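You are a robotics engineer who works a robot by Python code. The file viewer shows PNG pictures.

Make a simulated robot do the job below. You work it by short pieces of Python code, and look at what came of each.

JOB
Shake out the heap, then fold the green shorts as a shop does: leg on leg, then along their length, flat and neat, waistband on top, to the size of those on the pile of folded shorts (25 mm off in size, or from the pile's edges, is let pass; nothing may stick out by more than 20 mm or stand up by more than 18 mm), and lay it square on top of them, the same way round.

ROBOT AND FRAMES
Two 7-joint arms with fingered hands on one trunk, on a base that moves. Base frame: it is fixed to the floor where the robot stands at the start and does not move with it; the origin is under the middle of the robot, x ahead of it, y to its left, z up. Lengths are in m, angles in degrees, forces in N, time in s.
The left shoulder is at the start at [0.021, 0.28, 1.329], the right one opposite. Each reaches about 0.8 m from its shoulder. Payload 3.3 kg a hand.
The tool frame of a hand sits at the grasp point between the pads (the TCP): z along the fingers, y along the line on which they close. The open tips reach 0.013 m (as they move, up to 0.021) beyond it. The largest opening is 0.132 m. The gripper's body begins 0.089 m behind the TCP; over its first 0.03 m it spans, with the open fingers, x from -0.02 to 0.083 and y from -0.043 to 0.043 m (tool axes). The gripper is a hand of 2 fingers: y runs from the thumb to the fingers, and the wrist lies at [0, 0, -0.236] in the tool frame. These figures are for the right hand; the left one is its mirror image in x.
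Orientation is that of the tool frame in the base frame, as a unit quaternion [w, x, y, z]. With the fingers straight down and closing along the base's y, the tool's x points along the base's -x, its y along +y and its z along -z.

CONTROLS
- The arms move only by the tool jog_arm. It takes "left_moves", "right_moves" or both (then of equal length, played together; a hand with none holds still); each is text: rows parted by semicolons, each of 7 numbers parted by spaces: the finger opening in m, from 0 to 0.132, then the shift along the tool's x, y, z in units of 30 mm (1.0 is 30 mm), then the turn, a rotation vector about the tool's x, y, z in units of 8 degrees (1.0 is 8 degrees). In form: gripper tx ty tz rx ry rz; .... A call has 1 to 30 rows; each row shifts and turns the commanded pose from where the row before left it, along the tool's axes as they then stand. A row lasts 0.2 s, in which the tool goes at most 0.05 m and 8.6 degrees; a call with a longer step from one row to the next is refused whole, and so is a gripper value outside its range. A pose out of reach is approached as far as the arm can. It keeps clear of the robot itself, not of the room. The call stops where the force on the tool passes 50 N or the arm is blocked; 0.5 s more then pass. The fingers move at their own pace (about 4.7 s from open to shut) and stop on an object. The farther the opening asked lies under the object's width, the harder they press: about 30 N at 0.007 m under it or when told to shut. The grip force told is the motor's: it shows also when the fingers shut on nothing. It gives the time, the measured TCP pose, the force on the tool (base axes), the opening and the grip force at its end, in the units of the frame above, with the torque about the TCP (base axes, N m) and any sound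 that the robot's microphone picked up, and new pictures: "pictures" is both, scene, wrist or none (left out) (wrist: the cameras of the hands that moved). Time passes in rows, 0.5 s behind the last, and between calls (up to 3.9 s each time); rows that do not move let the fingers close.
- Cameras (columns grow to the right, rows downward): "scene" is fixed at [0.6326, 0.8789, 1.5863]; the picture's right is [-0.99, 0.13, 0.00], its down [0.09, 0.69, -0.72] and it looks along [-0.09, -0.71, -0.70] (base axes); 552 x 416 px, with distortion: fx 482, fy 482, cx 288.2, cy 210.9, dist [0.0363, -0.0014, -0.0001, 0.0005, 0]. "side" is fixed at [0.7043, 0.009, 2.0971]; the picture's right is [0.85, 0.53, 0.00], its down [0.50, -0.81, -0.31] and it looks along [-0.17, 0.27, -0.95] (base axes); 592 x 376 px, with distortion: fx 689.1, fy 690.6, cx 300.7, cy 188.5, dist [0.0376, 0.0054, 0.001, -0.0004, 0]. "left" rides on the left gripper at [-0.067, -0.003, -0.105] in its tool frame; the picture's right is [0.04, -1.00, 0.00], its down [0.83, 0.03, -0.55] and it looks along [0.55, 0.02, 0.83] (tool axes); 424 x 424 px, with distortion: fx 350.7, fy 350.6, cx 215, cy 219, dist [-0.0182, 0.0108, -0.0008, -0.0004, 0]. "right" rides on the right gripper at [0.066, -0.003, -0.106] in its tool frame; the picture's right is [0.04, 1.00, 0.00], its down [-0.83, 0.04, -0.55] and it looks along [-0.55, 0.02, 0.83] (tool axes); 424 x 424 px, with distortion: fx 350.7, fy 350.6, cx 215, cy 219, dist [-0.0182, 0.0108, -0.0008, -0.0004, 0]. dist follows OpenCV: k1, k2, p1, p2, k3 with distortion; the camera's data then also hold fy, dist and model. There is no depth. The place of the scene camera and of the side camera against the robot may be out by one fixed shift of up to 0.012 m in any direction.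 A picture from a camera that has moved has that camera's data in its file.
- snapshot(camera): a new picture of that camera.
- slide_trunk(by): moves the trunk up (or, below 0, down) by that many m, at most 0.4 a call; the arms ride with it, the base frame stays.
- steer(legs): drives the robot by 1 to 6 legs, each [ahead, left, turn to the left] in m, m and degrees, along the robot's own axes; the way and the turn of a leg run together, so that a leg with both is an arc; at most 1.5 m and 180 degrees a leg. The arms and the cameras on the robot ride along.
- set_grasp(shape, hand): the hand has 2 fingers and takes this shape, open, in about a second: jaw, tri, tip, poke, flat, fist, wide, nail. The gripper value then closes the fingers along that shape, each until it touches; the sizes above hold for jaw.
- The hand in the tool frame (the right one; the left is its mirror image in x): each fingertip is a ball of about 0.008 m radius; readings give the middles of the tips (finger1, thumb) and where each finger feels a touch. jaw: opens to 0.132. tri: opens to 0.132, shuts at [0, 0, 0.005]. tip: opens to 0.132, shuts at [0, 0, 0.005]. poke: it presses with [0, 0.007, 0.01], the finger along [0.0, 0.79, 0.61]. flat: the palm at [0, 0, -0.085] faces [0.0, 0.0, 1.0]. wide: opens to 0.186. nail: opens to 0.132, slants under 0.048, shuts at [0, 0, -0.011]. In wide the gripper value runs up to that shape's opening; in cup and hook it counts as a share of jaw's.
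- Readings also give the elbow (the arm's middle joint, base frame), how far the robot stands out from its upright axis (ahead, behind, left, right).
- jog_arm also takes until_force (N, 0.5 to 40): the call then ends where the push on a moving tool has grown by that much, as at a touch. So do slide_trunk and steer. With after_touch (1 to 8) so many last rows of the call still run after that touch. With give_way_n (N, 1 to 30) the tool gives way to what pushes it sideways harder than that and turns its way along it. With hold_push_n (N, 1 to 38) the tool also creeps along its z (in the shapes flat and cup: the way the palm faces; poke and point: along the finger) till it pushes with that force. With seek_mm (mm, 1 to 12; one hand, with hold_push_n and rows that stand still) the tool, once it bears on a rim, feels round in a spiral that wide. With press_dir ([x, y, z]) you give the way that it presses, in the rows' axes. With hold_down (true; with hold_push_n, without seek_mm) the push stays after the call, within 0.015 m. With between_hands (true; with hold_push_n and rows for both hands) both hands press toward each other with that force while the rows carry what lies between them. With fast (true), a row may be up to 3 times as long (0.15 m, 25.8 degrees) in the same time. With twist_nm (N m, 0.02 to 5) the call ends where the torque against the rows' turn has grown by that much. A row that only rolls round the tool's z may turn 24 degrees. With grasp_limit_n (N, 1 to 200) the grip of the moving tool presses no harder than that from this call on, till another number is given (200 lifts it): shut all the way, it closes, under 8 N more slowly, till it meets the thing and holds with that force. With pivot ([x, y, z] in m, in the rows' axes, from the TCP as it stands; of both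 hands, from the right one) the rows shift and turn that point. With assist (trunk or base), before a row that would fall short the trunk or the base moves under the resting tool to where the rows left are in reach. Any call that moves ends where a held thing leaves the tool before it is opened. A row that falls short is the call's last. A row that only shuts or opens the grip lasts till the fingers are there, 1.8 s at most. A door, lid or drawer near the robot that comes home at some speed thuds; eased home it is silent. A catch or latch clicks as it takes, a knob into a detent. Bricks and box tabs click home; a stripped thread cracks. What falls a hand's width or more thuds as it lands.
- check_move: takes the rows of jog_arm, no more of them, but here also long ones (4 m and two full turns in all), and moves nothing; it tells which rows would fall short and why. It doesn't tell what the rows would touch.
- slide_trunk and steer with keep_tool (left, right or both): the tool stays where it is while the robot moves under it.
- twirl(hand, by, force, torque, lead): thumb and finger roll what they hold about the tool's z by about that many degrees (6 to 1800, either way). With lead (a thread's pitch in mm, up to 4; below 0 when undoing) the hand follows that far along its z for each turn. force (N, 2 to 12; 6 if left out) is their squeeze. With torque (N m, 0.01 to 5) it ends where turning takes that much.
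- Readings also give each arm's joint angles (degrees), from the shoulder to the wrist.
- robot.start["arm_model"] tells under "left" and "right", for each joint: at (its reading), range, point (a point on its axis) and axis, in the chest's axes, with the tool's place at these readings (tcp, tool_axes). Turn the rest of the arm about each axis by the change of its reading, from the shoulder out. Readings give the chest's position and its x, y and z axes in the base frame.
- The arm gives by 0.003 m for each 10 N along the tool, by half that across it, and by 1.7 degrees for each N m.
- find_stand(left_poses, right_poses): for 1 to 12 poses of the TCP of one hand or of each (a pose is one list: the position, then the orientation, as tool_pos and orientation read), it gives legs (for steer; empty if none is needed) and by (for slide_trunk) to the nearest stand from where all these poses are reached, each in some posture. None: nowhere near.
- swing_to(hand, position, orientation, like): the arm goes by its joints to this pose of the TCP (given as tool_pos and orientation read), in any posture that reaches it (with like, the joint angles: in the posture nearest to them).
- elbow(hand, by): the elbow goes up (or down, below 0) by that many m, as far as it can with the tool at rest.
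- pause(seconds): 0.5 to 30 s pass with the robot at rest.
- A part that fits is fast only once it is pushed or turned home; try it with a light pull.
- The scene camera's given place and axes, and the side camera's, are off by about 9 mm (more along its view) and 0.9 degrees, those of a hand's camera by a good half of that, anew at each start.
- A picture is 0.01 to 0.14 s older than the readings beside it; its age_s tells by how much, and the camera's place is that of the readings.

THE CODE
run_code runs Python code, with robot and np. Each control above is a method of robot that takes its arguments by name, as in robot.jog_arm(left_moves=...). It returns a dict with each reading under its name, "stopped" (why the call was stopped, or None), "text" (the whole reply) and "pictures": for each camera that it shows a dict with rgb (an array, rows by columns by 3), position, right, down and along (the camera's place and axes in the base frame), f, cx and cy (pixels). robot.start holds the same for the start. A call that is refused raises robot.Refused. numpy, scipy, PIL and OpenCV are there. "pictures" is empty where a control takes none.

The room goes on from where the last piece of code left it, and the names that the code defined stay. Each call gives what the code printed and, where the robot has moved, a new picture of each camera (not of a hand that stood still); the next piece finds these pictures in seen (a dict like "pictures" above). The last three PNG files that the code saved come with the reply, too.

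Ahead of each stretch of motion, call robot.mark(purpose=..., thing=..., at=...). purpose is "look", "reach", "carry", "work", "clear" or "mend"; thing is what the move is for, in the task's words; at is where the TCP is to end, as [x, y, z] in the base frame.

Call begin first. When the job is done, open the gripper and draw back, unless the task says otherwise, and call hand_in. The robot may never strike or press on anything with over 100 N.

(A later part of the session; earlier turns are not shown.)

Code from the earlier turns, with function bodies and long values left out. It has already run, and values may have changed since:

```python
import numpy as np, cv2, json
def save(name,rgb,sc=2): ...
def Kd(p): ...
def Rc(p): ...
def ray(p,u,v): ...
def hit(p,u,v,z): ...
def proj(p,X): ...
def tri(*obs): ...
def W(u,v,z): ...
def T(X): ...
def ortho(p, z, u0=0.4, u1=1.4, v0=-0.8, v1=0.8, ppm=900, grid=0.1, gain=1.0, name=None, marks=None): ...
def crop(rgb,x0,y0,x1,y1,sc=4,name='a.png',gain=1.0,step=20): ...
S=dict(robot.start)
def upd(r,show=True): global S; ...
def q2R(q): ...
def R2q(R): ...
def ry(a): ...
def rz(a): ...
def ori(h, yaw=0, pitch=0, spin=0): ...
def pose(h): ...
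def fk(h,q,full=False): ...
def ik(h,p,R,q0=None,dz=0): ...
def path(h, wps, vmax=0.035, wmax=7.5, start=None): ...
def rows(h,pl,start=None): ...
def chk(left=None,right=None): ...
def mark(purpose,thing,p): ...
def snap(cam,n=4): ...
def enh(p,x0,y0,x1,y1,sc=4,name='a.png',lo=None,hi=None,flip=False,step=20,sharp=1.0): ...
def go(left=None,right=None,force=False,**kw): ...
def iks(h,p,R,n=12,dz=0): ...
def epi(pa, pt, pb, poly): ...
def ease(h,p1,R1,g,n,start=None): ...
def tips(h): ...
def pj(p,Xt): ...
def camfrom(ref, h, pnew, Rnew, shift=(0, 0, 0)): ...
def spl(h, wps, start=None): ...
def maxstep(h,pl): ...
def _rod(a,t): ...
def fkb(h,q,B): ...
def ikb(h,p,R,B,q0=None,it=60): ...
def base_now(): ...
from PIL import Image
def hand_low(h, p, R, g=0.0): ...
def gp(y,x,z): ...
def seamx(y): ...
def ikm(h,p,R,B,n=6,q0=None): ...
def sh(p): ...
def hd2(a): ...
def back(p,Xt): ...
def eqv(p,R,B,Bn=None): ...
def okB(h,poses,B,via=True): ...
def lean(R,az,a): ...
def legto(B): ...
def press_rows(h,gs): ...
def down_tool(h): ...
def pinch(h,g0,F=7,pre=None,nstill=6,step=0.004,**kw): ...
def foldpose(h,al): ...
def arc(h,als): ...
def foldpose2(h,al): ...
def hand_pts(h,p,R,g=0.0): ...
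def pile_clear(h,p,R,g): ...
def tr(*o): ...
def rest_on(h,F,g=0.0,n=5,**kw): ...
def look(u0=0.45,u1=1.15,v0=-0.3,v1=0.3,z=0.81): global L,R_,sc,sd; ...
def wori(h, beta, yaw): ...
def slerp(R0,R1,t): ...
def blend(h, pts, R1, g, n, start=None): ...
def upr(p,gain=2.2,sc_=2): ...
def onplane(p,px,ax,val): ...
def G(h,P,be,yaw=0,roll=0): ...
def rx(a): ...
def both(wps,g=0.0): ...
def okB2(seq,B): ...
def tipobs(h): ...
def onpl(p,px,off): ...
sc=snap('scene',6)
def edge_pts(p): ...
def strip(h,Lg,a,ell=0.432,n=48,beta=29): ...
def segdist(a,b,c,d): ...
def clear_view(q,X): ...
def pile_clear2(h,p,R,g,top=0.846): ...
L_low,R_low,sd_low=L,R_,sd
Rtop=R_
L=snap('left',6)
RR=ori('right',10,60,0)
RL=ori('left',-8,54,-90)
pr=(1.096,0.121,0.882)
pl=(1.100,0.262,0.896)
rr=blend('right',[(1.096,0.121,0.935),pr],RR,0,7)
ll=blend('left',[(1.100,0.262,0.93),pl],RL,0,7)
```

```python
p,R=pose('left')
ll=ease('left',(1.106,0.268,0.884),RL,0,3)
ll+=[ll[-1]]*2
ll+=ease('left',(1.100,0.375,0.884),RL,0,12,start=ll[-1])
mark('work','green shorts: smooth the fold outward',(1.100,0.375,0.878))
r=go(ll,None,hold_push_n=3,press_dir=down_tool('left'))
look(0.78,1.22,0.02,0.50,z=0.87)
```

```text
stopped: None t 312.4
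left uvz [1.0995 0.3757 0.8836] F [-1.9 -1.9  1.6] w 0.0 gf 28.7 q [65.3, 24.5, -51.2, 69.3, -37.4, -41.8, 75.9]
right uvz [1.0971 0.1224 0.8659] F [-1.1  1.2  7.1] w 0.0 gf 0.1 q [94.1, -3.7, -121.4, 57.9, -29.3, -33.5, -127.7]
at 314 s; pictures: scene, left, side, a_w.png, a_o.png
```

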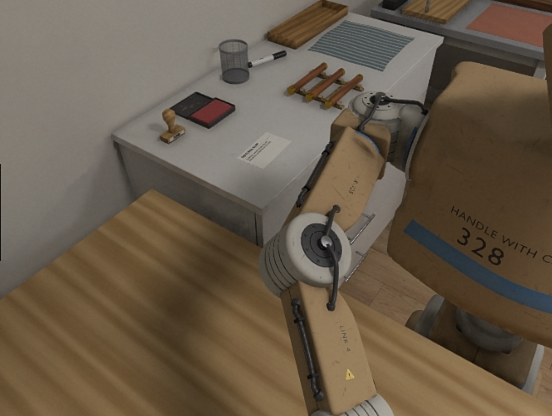

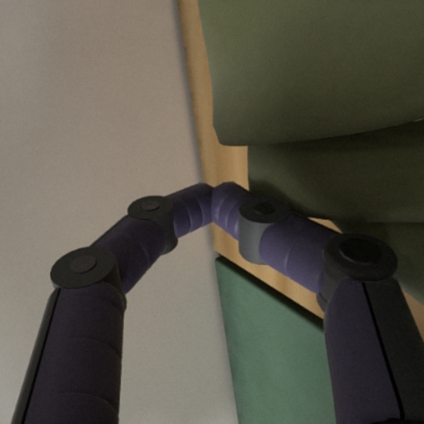

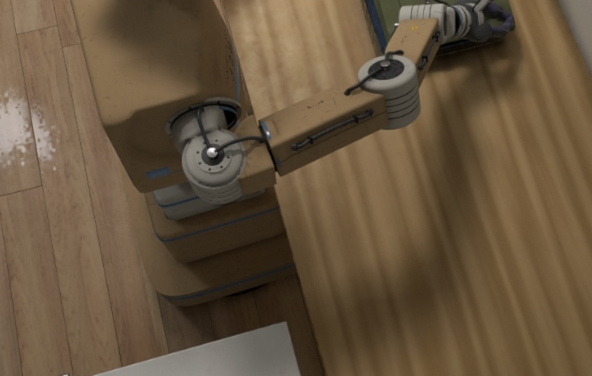

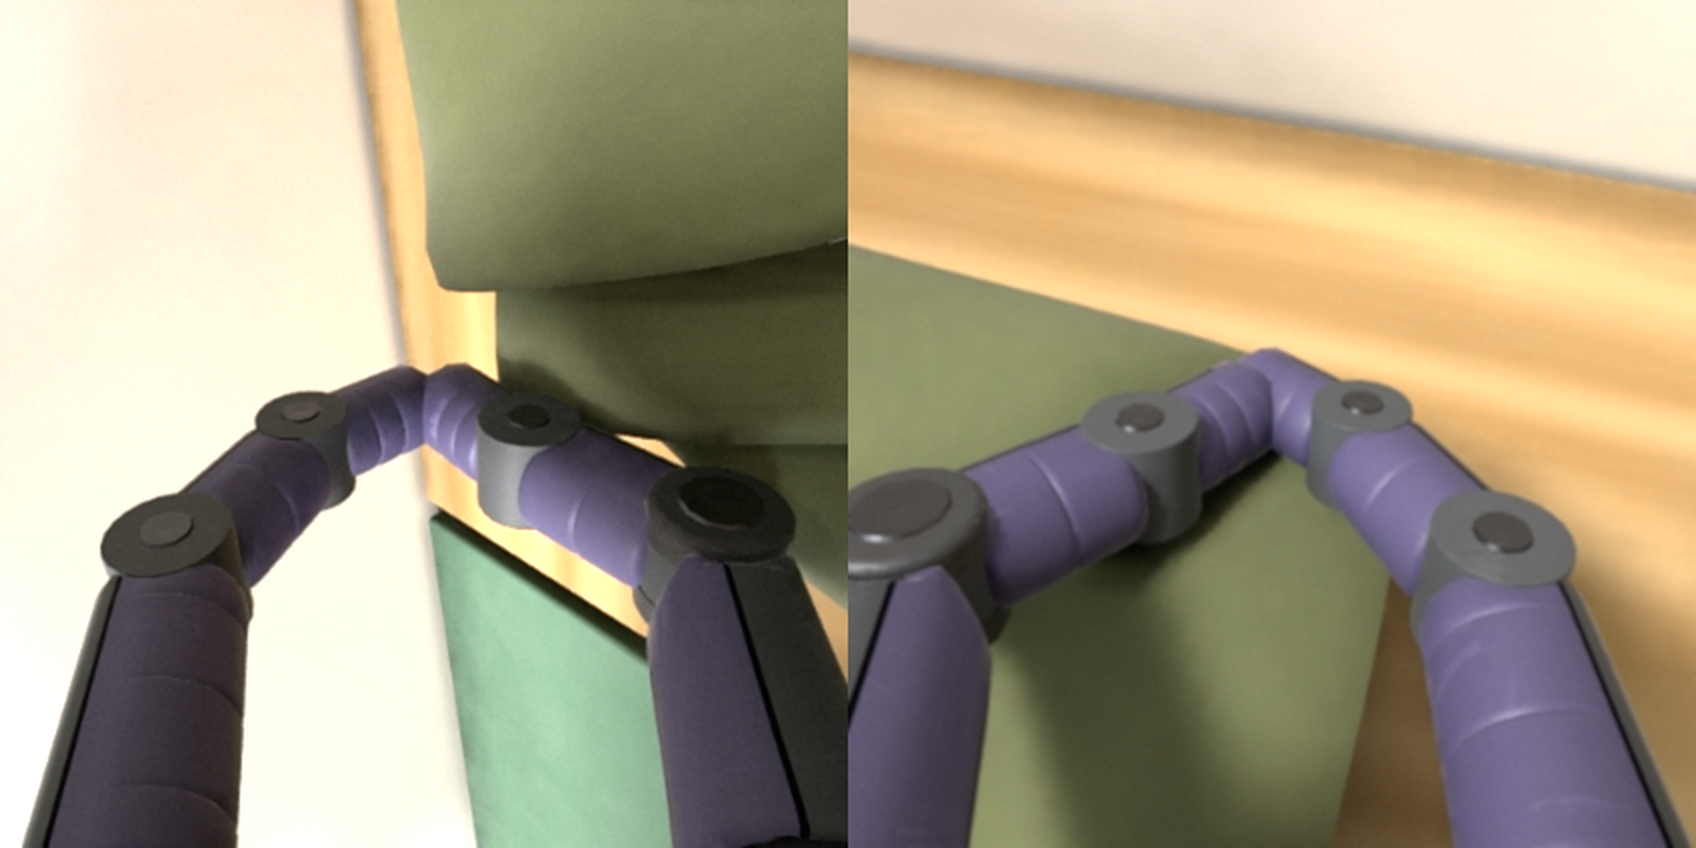

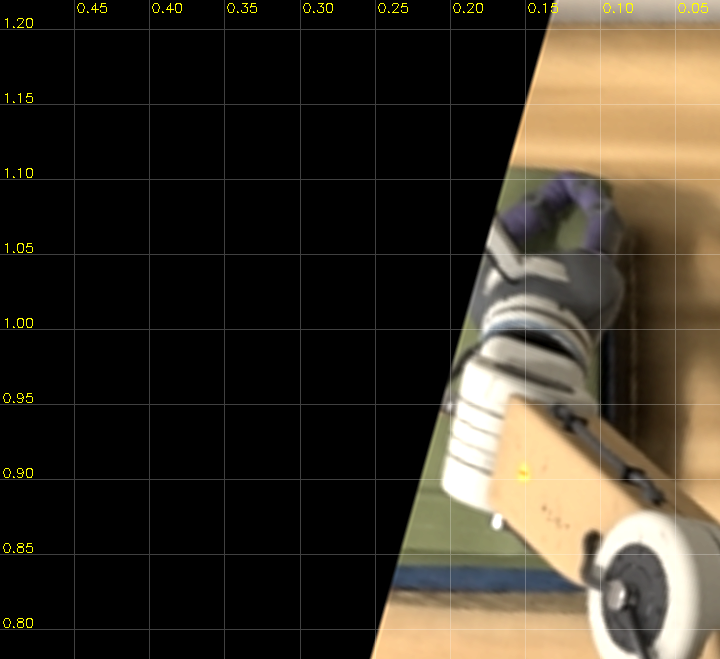

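```python
L_a=L
print(T(np.array(L['position'])))
for px in [(222,143),(214,125),(300,139),(360,129),(420,120),(250,147),(250,187),(330,220),(420,222),(200,5)]:
    print(px,[onplane(L,px,2,z)[:2] for z in (0.86,0.87,0.88)])
Image.fromarray(upr(L,2.5)).save('a.png')
Image.fromarray(upr(Rtop,2.2)).save('b.png')
Image.fromarray(np.hstack([upr(L_low,2.2),upr(R_low,2.2)])).save('c.png')
```

```text
[1.00434806 0.32100103 0.9431    ]
(222, 143) [array([1.1239, 0.36  ]), array([1.1095, 0.3553]), array([1.0951, 0.3506])]
(214, 125) [array([1.1283, 0.3529]), array([1.1133, 0.3491]), array([1.0984, 0.3453])]
(300, 139) [array([1.0806, 0.3522]), array([1.0714, 0.3485]), array([1.0623, 0.3447])]
(360, 129) [array([1.0596, 0.3466]), array([1.0529, 0.3435]), array([1.0463, 0.3404])]
(420, 120) [array([1.0444, 0.3427]), array([1.0396, 0.3401]), array([1.0348, 0.3375])]
(250, 147) [array([1.1057, 0.3588]), array([1.0935, 0.3543]), array([1.0813, 0.3497])]
(250, 187) [array([1.1077, 0.3758]), array([1.0952, 0.3692]), array([1.0828, 0.3626])]
(330, 220) [array([1.0682, 0.377 ]), array([1.0605, 0.3702]), array([1.0528, 0.3635])]
(420, 222) [array([1.0408, 0.3679]), array([1.0364, 0.3622]), array([1.0321, 0.3566])]
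(200, 5) [array([1.1279, 0.3093]), array([1.113 , 0.3107]), array([1.0982, 0.3121])]
at 314 s; pictures: a.png, b.png, c.png
```

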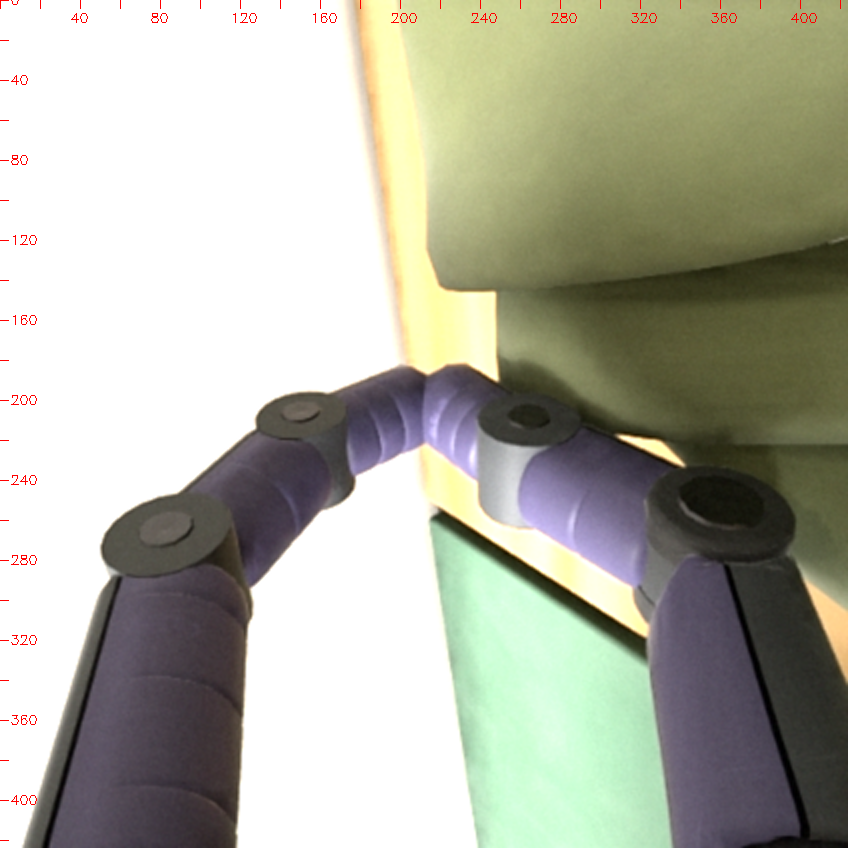

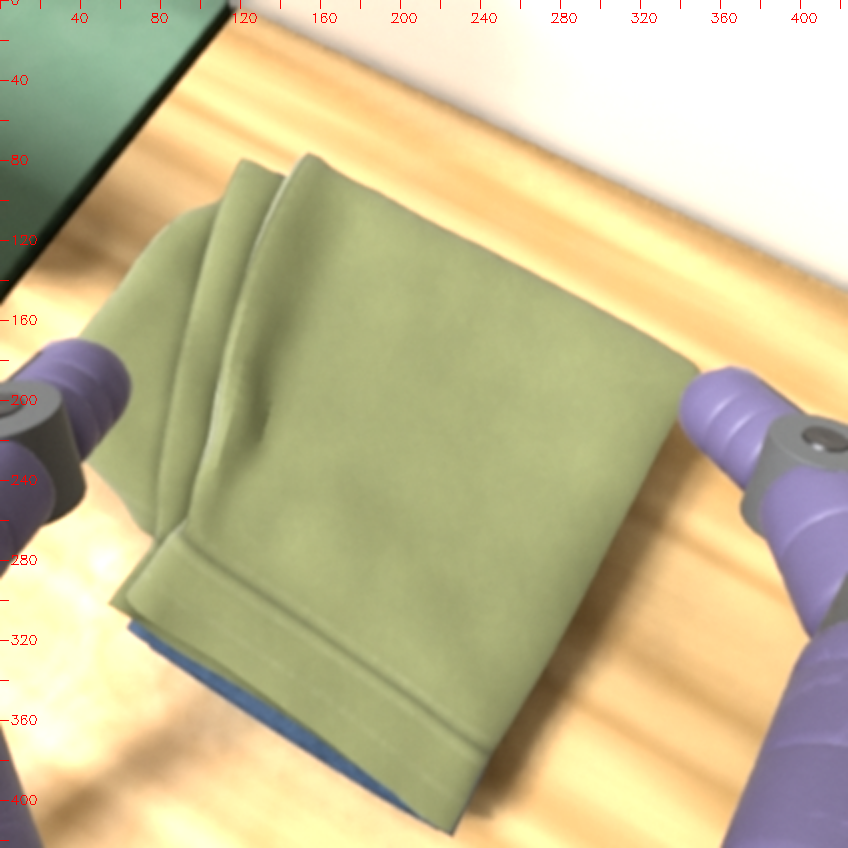

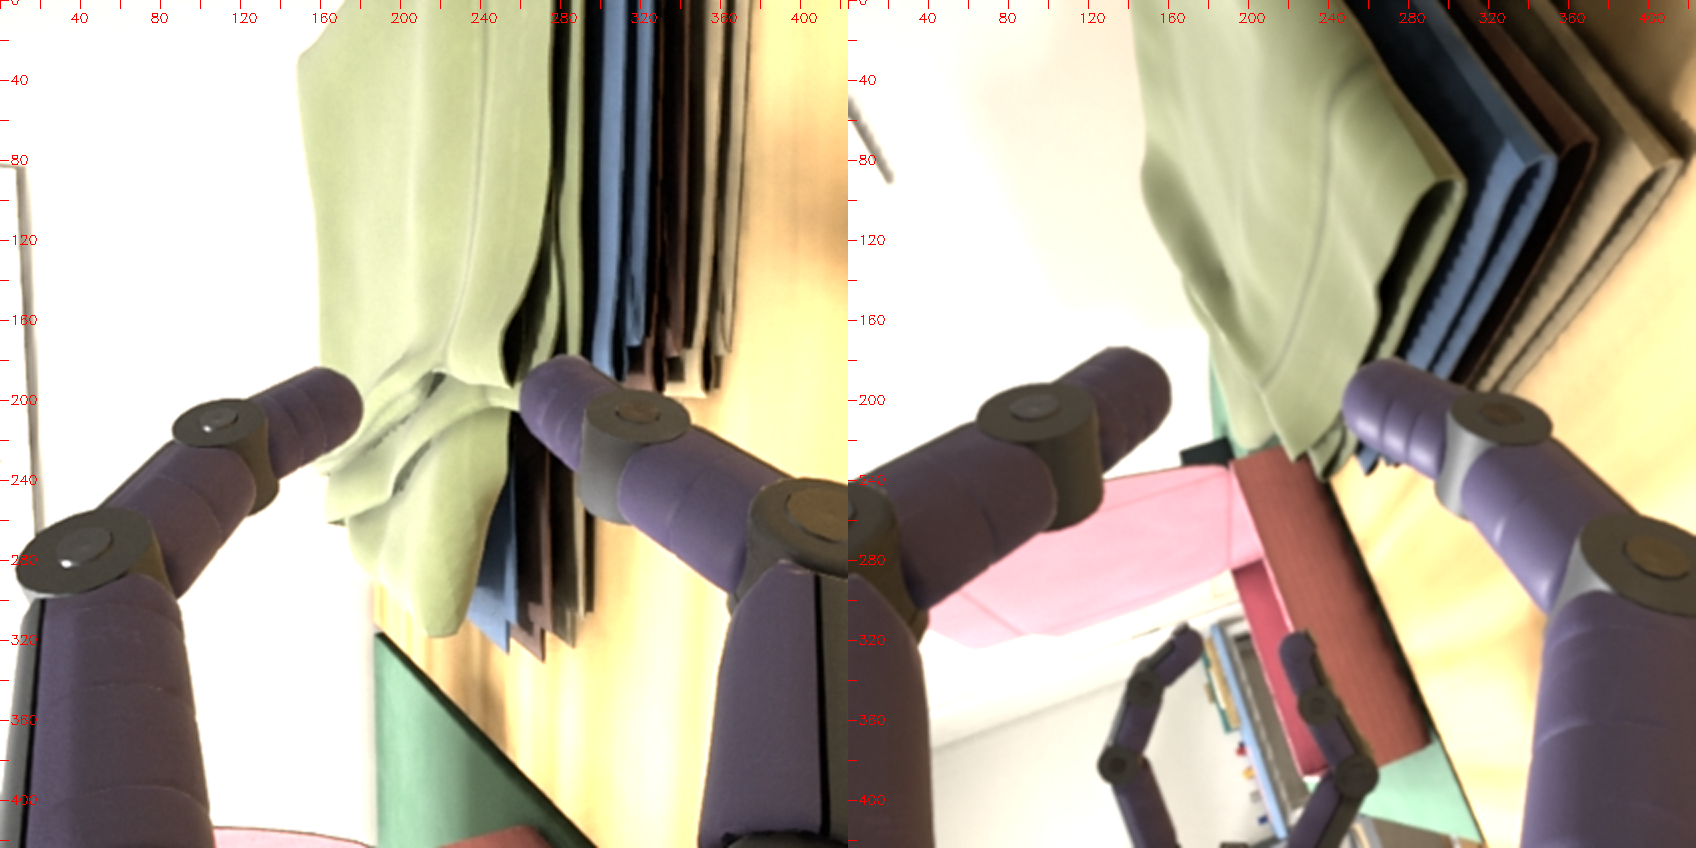

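```python
ll=blend('left',[(1.10,0.375,0.925),(1.105,0.245,0.93),(1.105,0.250,0.880)],RL,0,9)
mark('work','green shorts: smooth the fold outward',(1.100,0.372,0.876))
go(ll,None)
rest_on('left',3.5,n=5)
print(S['left_wrist_force'])
```

```text
stopped: None t 316.9
left uvz [1.1048 0.2493 0.8803] F [-2.  -1.6  1.8] w 0.0 gf 0.1 q [68.4, 6.8, -57.7, 58.9, -28.0, -49.1, 74.8]
right uvz [1.0972 0.1222 0.8659] F [-0.6  1.4  6.8] w 0.0 gf 0.0 q [94.1, -3.7, -121.4, 57.8, -29.3, -33.6, -127.7]
stopped: None t 318.5
left uvz [1.1049 0.2502 0.8776] F [-2.1 -1.8  1.7] w 0.0 gf 30.6 q [68.2, 6.9, -57.9, 58.7, -27.6, -48.8, 74.6]
right uvz [1.0972 0.1222 0.8659] F [-0.6  1.4  6.9] w 0.0 gf 0.1 q [94.1, -3.7, -121.4, 57.8, -29.3, -33.5, -127.7]
[-0.1, -2.7, 1.7]
at 319 s; pictures: scene, left, side
```

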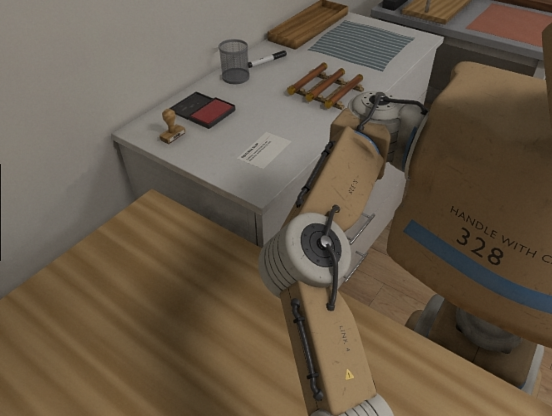

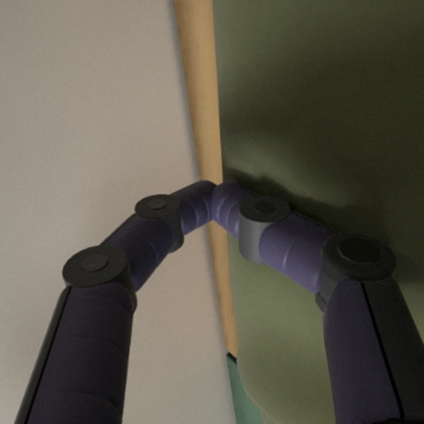

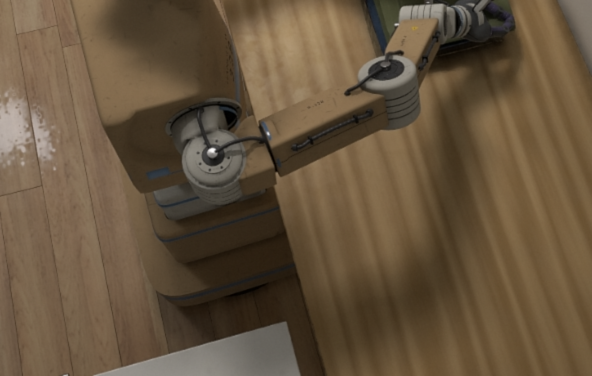

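```python
p,R=pose('left')
ll=[(p+np.array([0,0,-0.002*i]),R,0.0) for i in range(1,8)]
go(ll,None,until_force=2.5)
print(S['left_fingertips'])
```

```text
stopped: stopped in row 5 (left hand): the force on the tool changed by as much as was asked; the commanded pose now lies on the row's line, as far along as the tool got t 324.1
left uvz [1.1054 0.2496 0.8729] F [-2.3 -1.7  3.6] w 0.0 gf 29.4 q [68.0, 6.6, -58.3, 57.8, -26.9, -48.2, 74.1]
right uvz [1.0971 0.122  0.8659] F [-0.7  1.2  6.9] w 0.0 gf 0.0 q [94.0, -3.8, -121.4, 57.7, -29.2, -33.5, -127.7]
[[0.0001, 0.0057, 0.0072], [0.0001, -0.0029, 0.0039]]
at 324 s; pictures: scene, left, side
```

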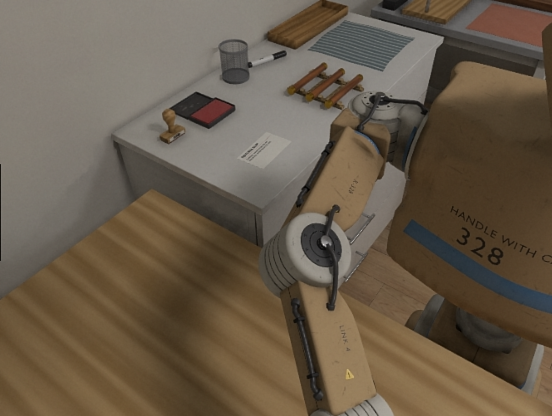

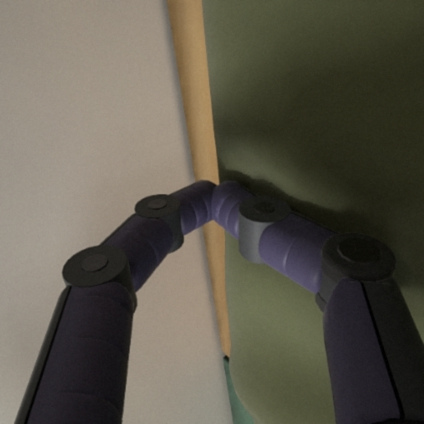

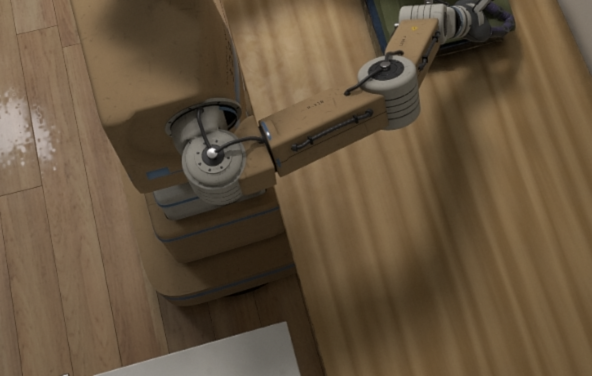

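```python
p,R=pose('left')
ll=ease('left',(1.102,0.362,0.8722),R,0,12)
go(ll,None)
L=snap('left',4);R_=snap('right',4)
Image.fromarray(np.hstack([upr(L,2.4),upr(R_,2.2)])).save('a.png')
```

```text
stopped: None t 331.2
left uvz [1.1015 0.3623 0.8724] F [-1.9 -3.7  3.9] w 0.0 gf 29.8 q [63.8, 22.0, -50.8, 67.6, -34.3, -42.7, 73.0]
right uvz [1.0972 0.1222 0.8659] F [-0.5  1.1  7. ] w 0.0 gf 0.1 q [94.0, -3.8, -121.4, 57.7, -29.2, -33.5, -127.7]
at 332 s; pictures: scene, left, side, a.png
```

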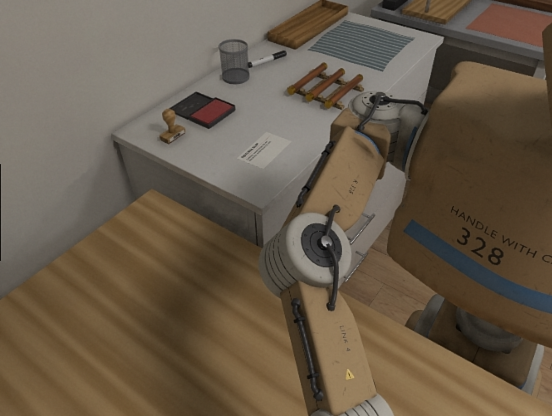

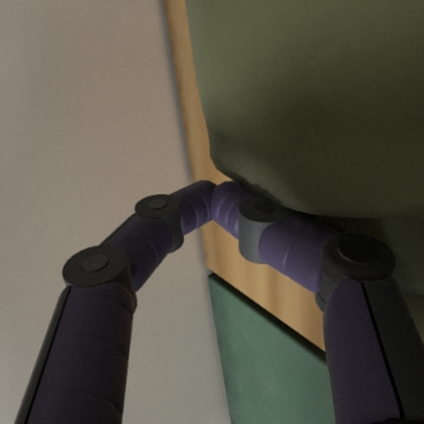

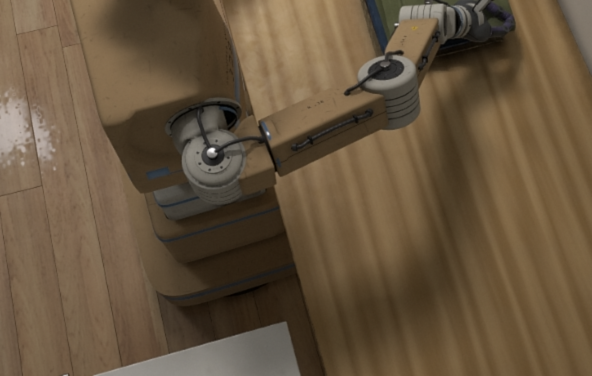

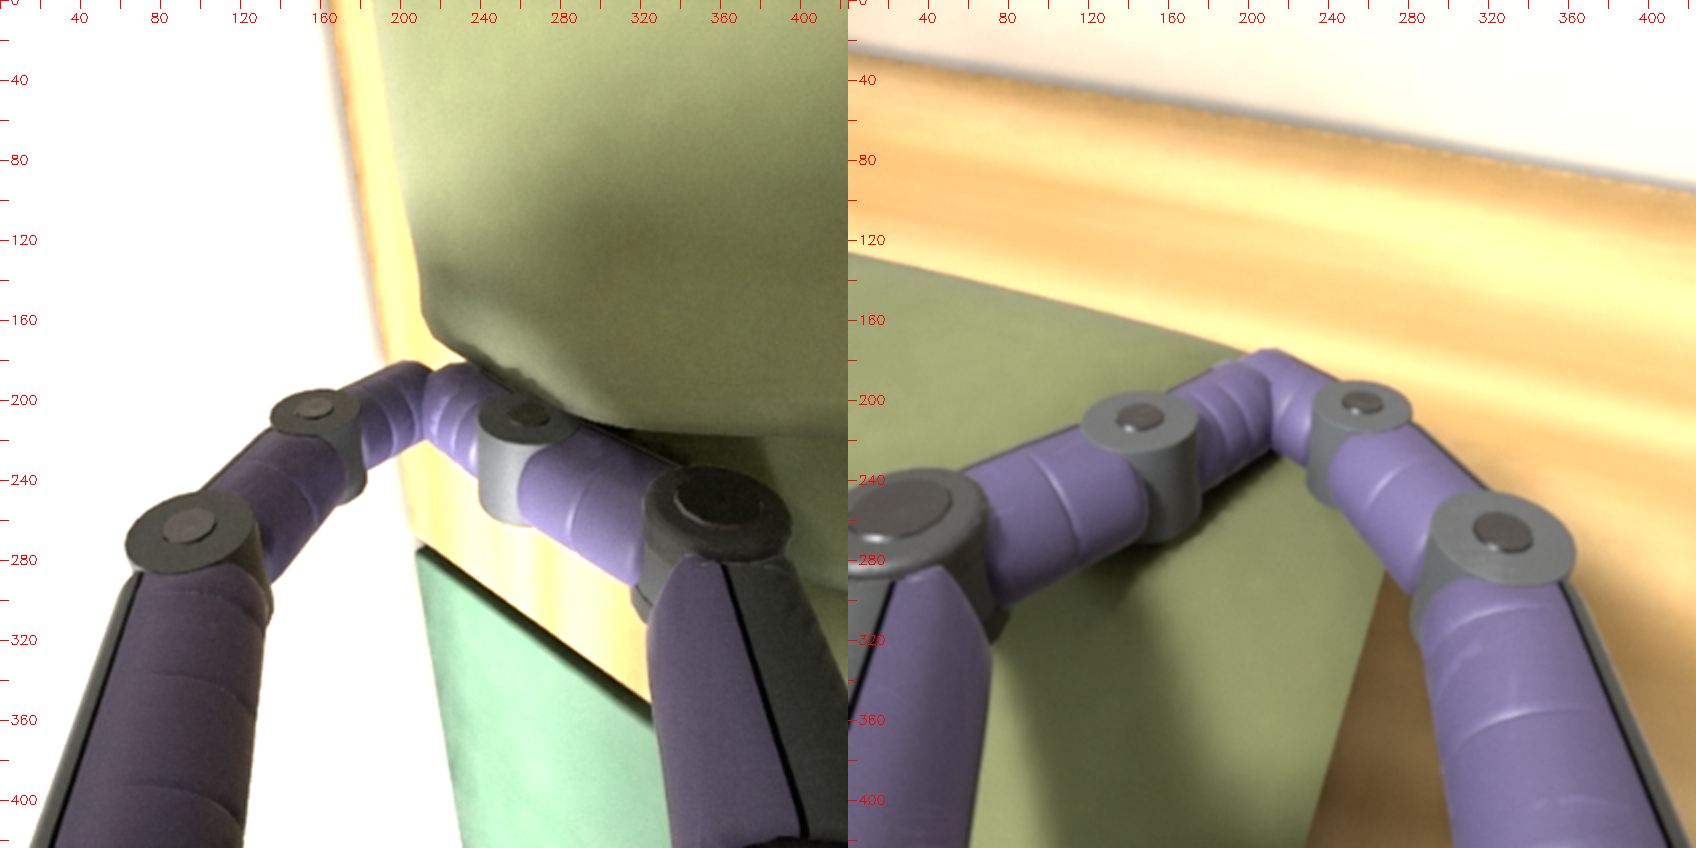

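```python
ll=blend('left',[(1.102,0.362,0.915),(1.03,0.262,0.925),(1.035,0.268,0.8728)],RL,0,10)
ll+=ease('left',(1.035,0.350,0.8724),RL,0,9,start=ll[-1])
mark('work','green shorts: smooth the side seam outward',(1.035,0.350,0.8724))
go(ll,None)
L=snap('left',4);R_=snap('right',4)
Image.fromarray(np.hstack([upr(L,2.4),upr(R_,2.2)])).save('a.png')
```

```text
stopped: None t 337.3
left uvz [1.0352 0.3499 0.8717] F [-1.7 -2.3  2.3] w 0.0 gf 29.9 q [57.9, 29.5, -51.2, 90.3, -41.5, -52.4, 86.2]
right uvz [1.0971 0.1223 0.8659] F [-0.3  0.7  7.3] w 0.0 gf 0.1 q [94.0, -3.8, -121.5, 57.7, -29.2, -33.5, -127.7]
at 338 s; pictures: scene, left, side, a.png
```

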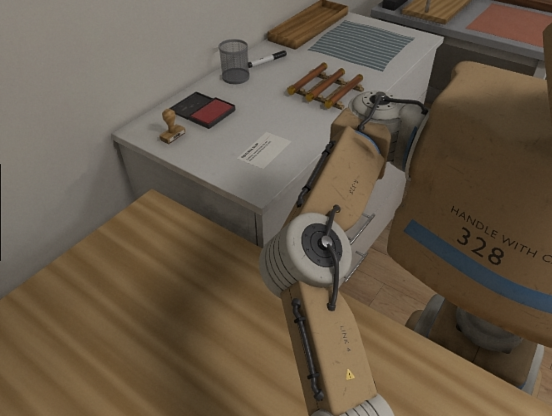

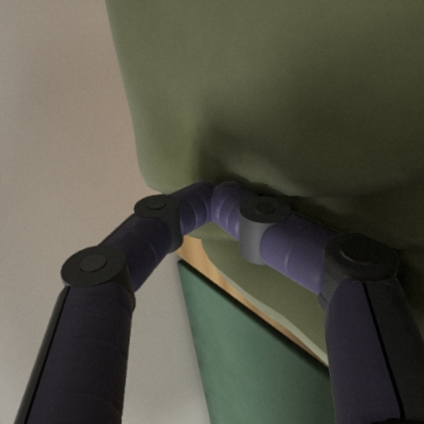

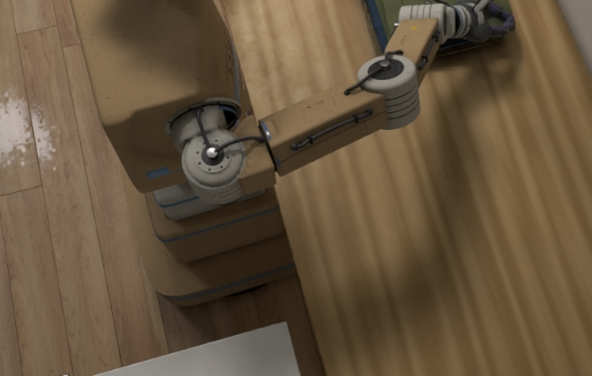

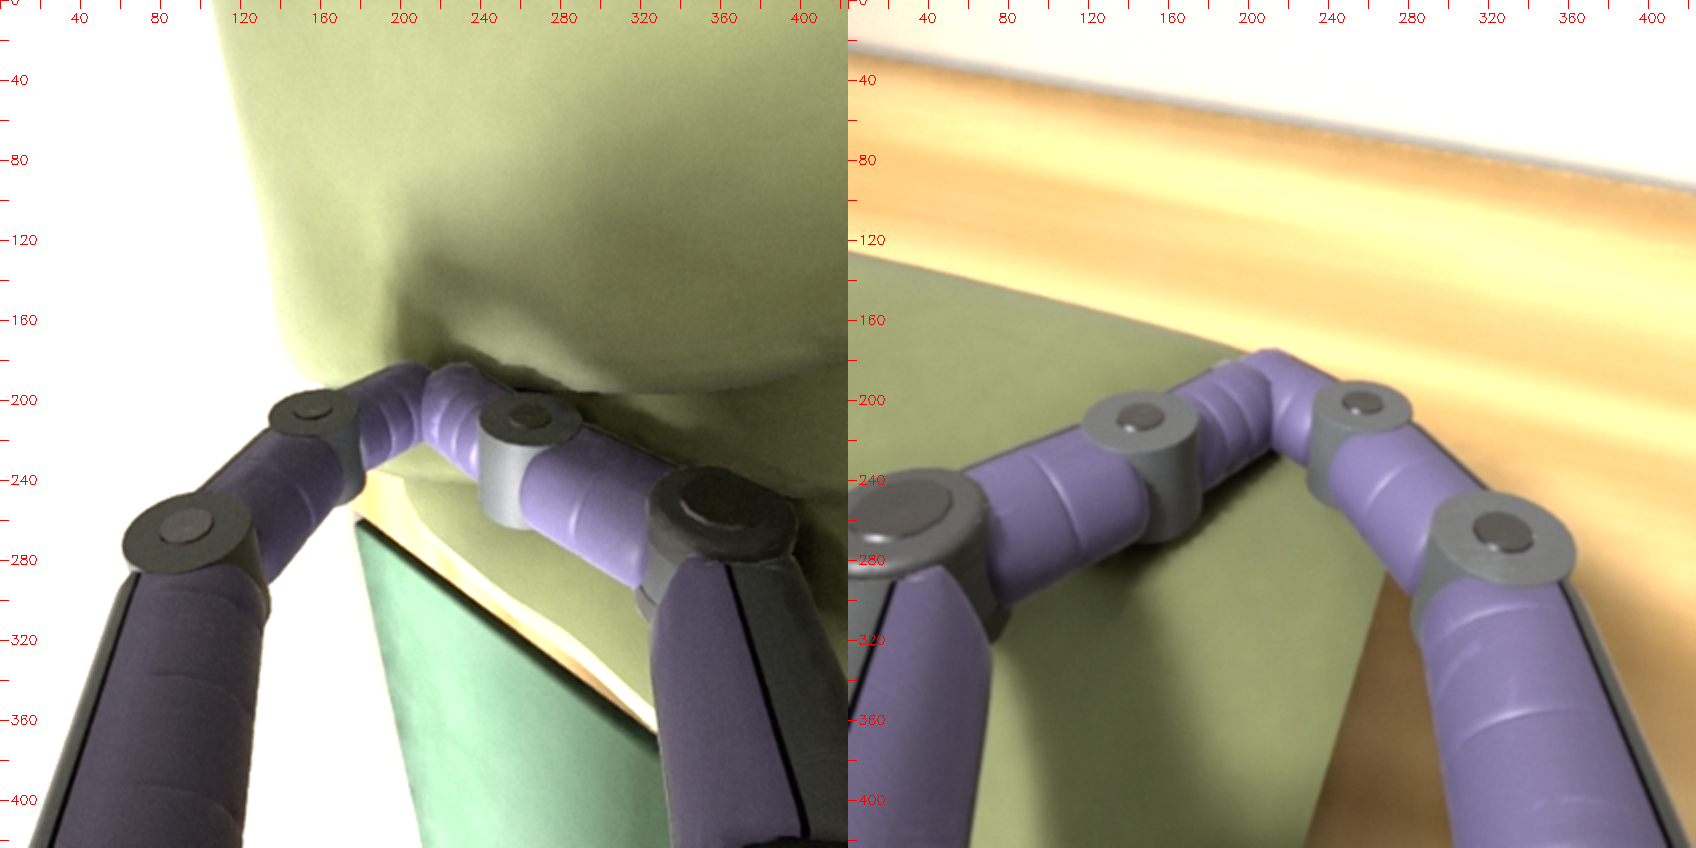

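```python
ll=blend('left',[(1.035,0.350,0.912),(0.975,0.252,0.922),(0.980,0.258,0.8715)],RL,0,10)
ll+=ease('left',(0.980,0.332,0.8708),RL,0,9,start=ll[-1])
mark('work','green shorts: smooth the side seam outward',(0.980,0.332,0.8708))
go(ll,None)
L=snap('left',4);R_=snap('right',4)
Image.fromarray(np.hstack([upr(L,2.4),upr(R_,2.2)])).save('a.png')
```

```text
stopped: None t 342.7
left uvz [0.9801 0.3318 0.871 ] F [-1.8 -2.9  2.7] w 0.0 gf 29.8 q [54.4, 31.6, -51.4, 104.9, -50.1, -61.2, 98.8]
right uvz [1.0969 0.1223 0.8659] F [-0.4  0.6  7.4] w 0.0 gf 0.0 q [93.9, -3.9, -121.5, 57.5, -29.2, -33.5, -127.8]
at 344 s; pictures: scene, left, side, a.png
```

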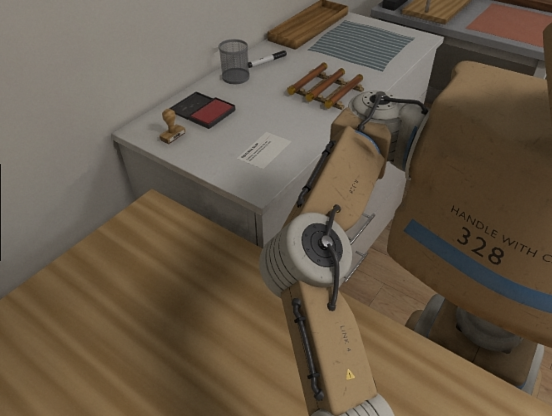

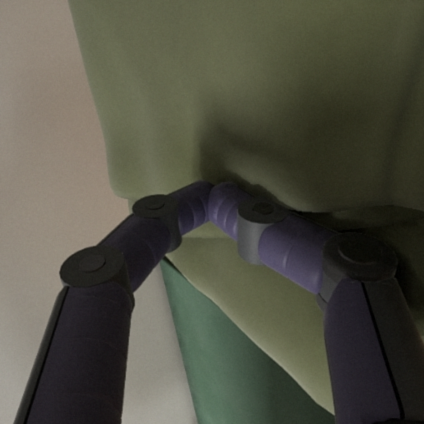

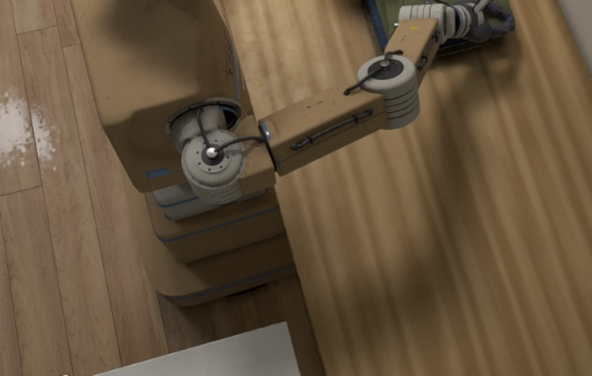

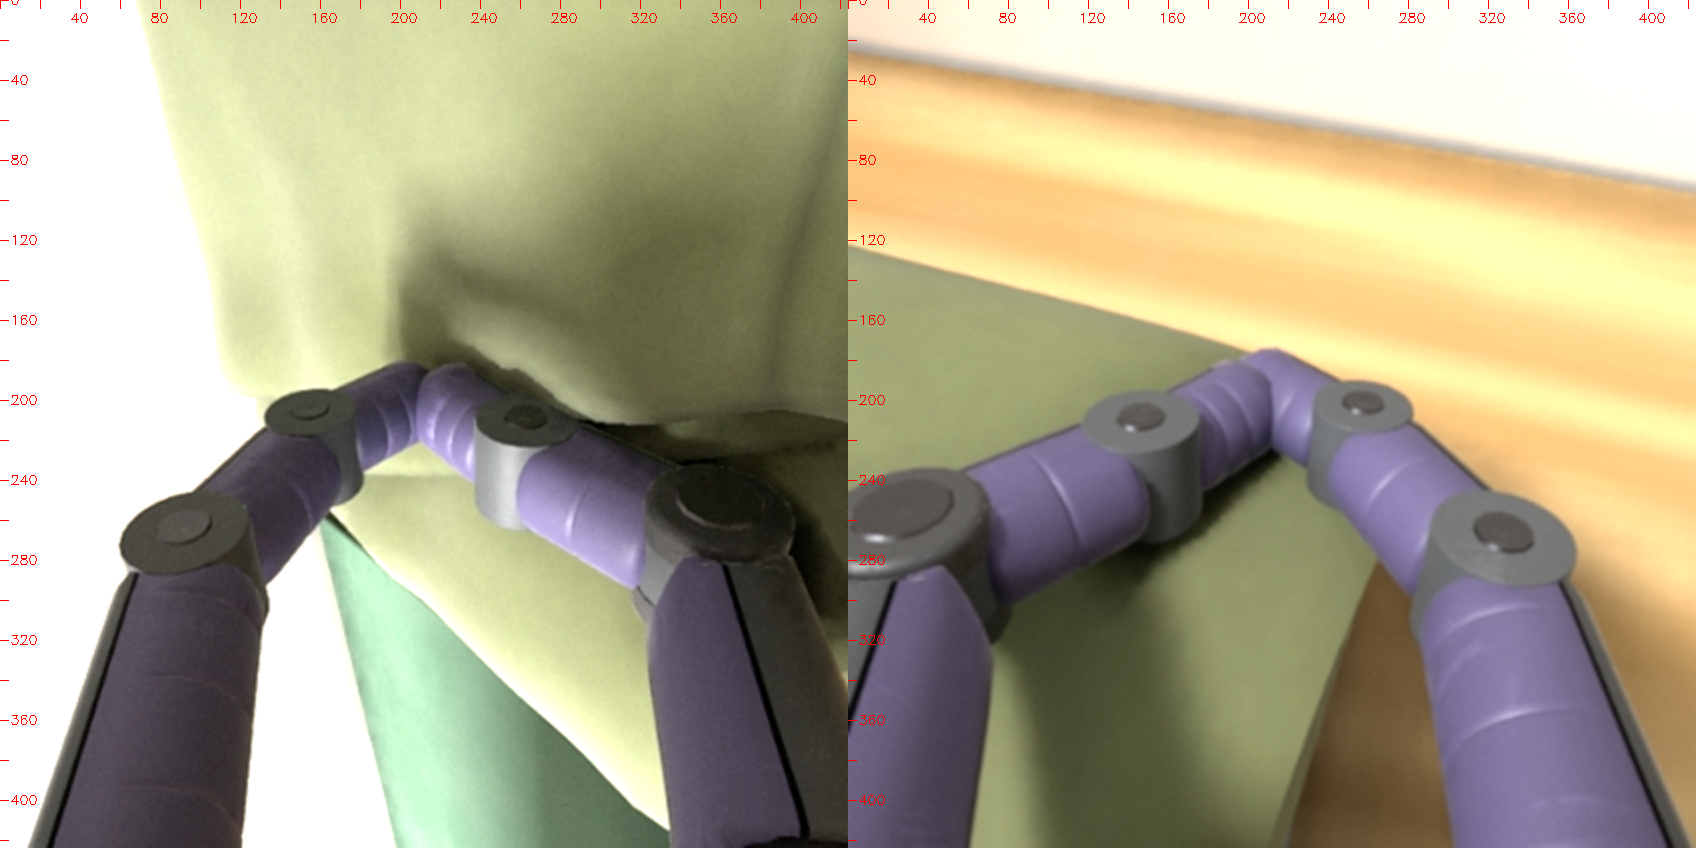

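```python
sd=snap('side',8)
ortho(sd,0.865,0.78,1.18,0.0,0.30,ppm=2200,gain=2.0,name='b.png',grid=0.05)
for px in [(385,190),(390,140),(420,40),(382,205),(423,213),(300,212),(115,190)]:
    print(px,[onplane(L,px,2,z)[:2] for z in (0.86,0.87)])
for px in [(263,283),(240,345),(212,420),(222,420)]:
    print(px,[onplane(R_,px,2,z)[:2] for z in (0.86,0.87)])
for px in [(95,263),(245,375),(55,302),(63,297),(226,416)]:
    print('old',px,[onplane(Rtop,px,2,z)[:2] for z in (0.86,0.87)])
```

```text
(385, 190) [array([0.9242, 0.3119]), array([0.9186, 0.307 ])]
(390, 140) [array([0.9243, 0.3005]), array([0.9186, 0.2973])]
(420, 40) [array([0.9205, 0.2819]), array([0.9154, 0.2813])]
(382, 205) [array([0.9246, 0.3158]), array([0.9189, 0.3103])]
(423, 213) [array([0.9154, 0.3148]), array([0.911 , 0.3095])]
(300, 212) [array([0.9498, 0.3258]), array([0.9405, 0.3189])]
(115, 190) [array([1.1334, 0.3672]), array([1.0979, 0.3544])]
(263, 283) [array([1.0766, 0.1011]), array([1.0734, 0.1023])]
(240, 345) [array([1.0551, 0.1057]), array([1.0538, 0.1065])]
(212, 420) [array([1.0331, 0.1103]), array([1.0336, 0.1107])]
(222, 420) [array([1.0336, 0.1075]), array([1.0341, 0.1081])]
old (95, 263) [array([0.9073, 0.2956]), array([0.9074, 0.2921])]
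old (245, 375) [array([0.8852, 0.1119]), array([0.8859, 0.1136])]
old (55, 302) [array([0.856 , 0.3084]), array([0.8575, 0.3046])]
old (63, 297) [array([0.8638, 0.3043]), array([0.865 , 0.3006])]
old (226, 416) [array([0.8457, 0.1115]), array([0.8474, 0.1132])]
at 348 s; pictures: b.png
```

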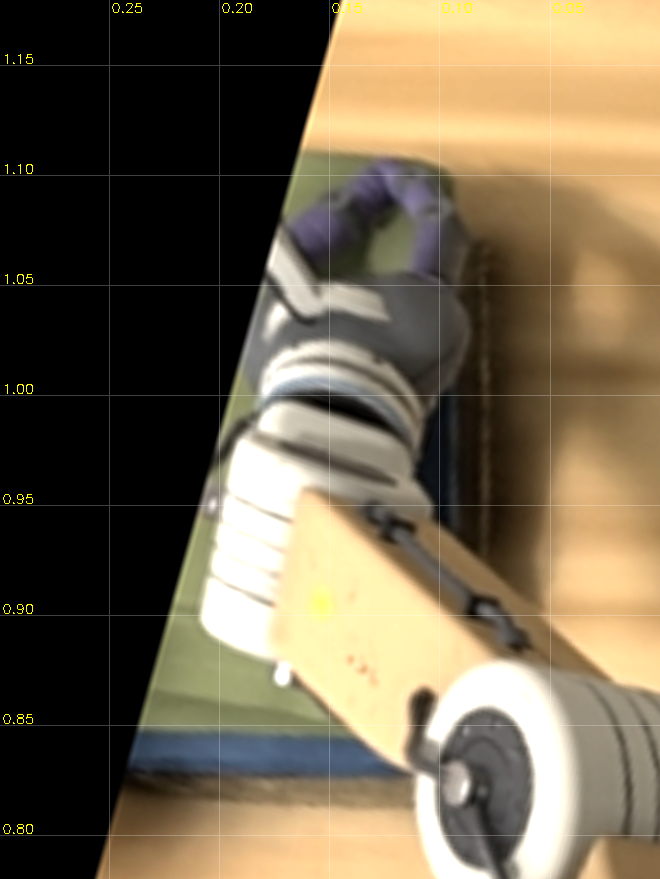

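```python
RL2=ori('left',-8,36,-90)
ll=blend('left',[(0.98,0.332,0.915),(0.925,0.285,0.955)],RL2,0,8)
chk(ll,None)
mark('mend','green shorts: square the top layer',(0.925,0.285,0.955))
go(ll,None)
L=snap('left',4)
Image.fromarray(upr(L,2.4)).save('a.png')
ortho(L,0.866,0.80,1.16,0.15,0.45,ppm=2400,gain=2.2,name='b.png',grid=0.05)
```

```text
every row is in reach
left fingertips at the last pose, as now bent (base frame): [[0.425, 0.88, 0.953], [0.418, 0.873, 0.951]]
stopped: None t 354.5
left uvz [0.9252 0.2854 0.9555] F [-1.3 -1.2  1.3] w 0.0 gf 2.9 q [105.1, 20.6, -86.0, 102.8, -84.0, -21.6, 160.9]
right uvz [1.0971 0.1222 0.8659] F [-0.5  0.6  7.2] w 0.0 gf 0.1 q [93.9, -3.8, -121.4, 57.6, -29.2, -33.5, -127.7]
at 355 s; pictures: scene, left, side, a.png, b.png
```

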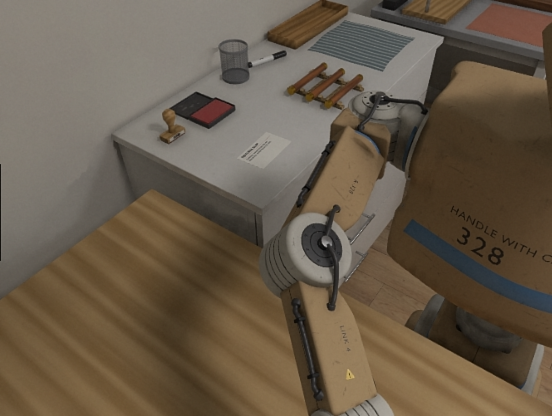

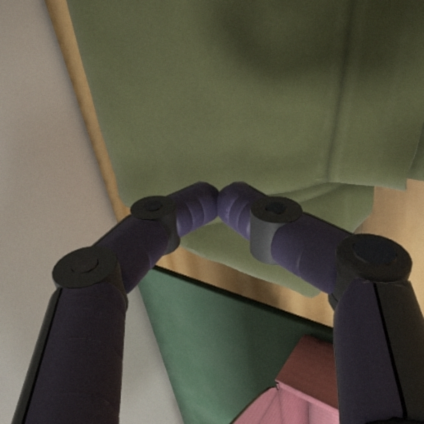

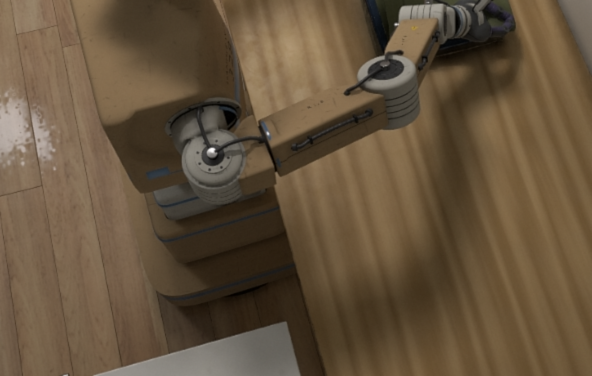

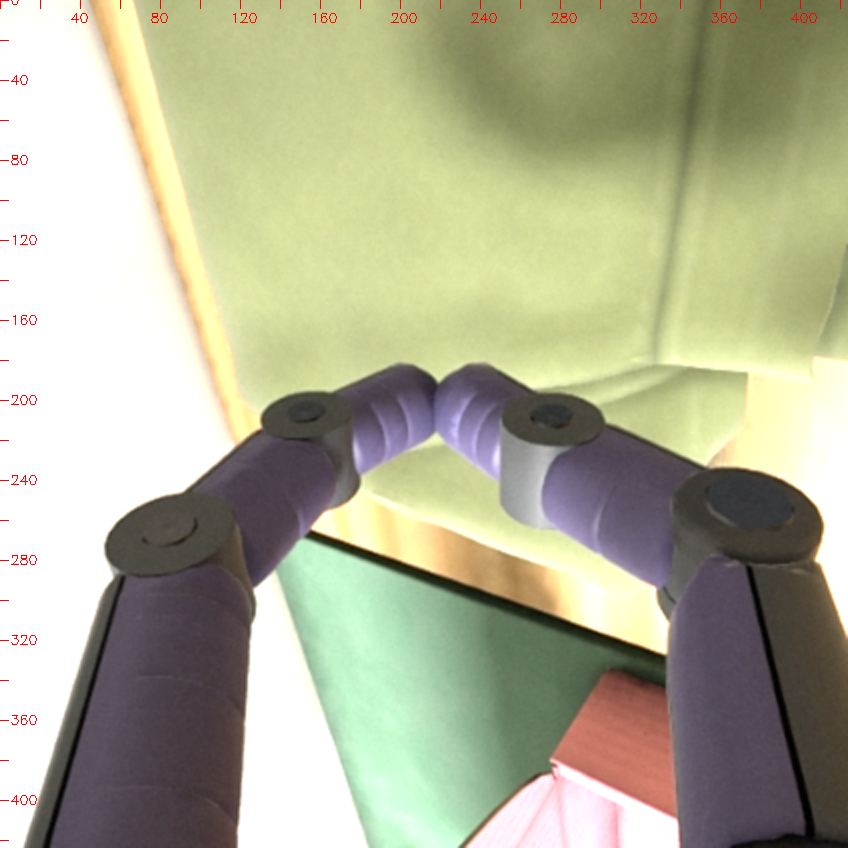

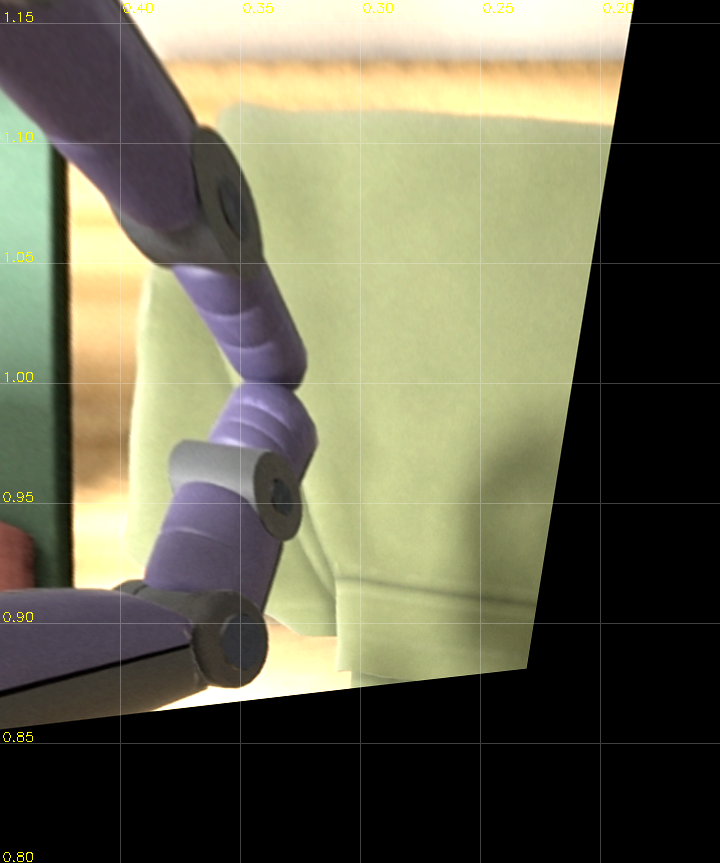

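```python
ll=blend('left',[(0.905,0.283,0.93),(0.905,0.283,0.889)],RL2,0,6)
mark('mend','green shorts: square the top layer',(0.890,0.280,0.875))
go(ll,None)
p,R=pose('left')
go([(p+np.array([0,0,-0.004*i]),R,0.0) for i in range(1,7)],None,until_force=2.0)
L=snap('left',4);L_b=L
Image.fromarray(upr(L,2.6)).save('a.png')
```

```text
stopped: None t 356.9
left uvz [0.9048 0.283  0.8881] F [-1.5 -1.3  1.6] w 0.0 gf 23.6 q [105.3, 19.7, -101.6, 109.2, -72.1, -26.4, 167.8]
right uvz [1.0971 0.1222 0.8659] F [-0.4  0.9  7.1] w 0.0 gf 0.2 q [94.0, -3.8, -121.4, 57.6, -29.2, -33.5, -127.7]
stopped: stopped in row 6 (left hand): the force on the tool changed by as much as was asked; the commanded pose now lies on the row's line, as far along as the tool got t 359.0
left uvz [0.9048 0.2832 0.8679] F [-2.2 -1.3  3.2] w 0.0 gf 29.9 q [102.4, 19.7, -102.7, 108.4, -70.4, -29.3, 166.4]
right uvz [1.0969 0.1222 0.8659] F [-0.3  0.8  7.3] w 0.0 gf 0.1 q [93.9, -3.9, -121.5, 57.5, -29.2, -33.5, -127.8]
at 359 s; pictures: scene, left, side, a.png
```

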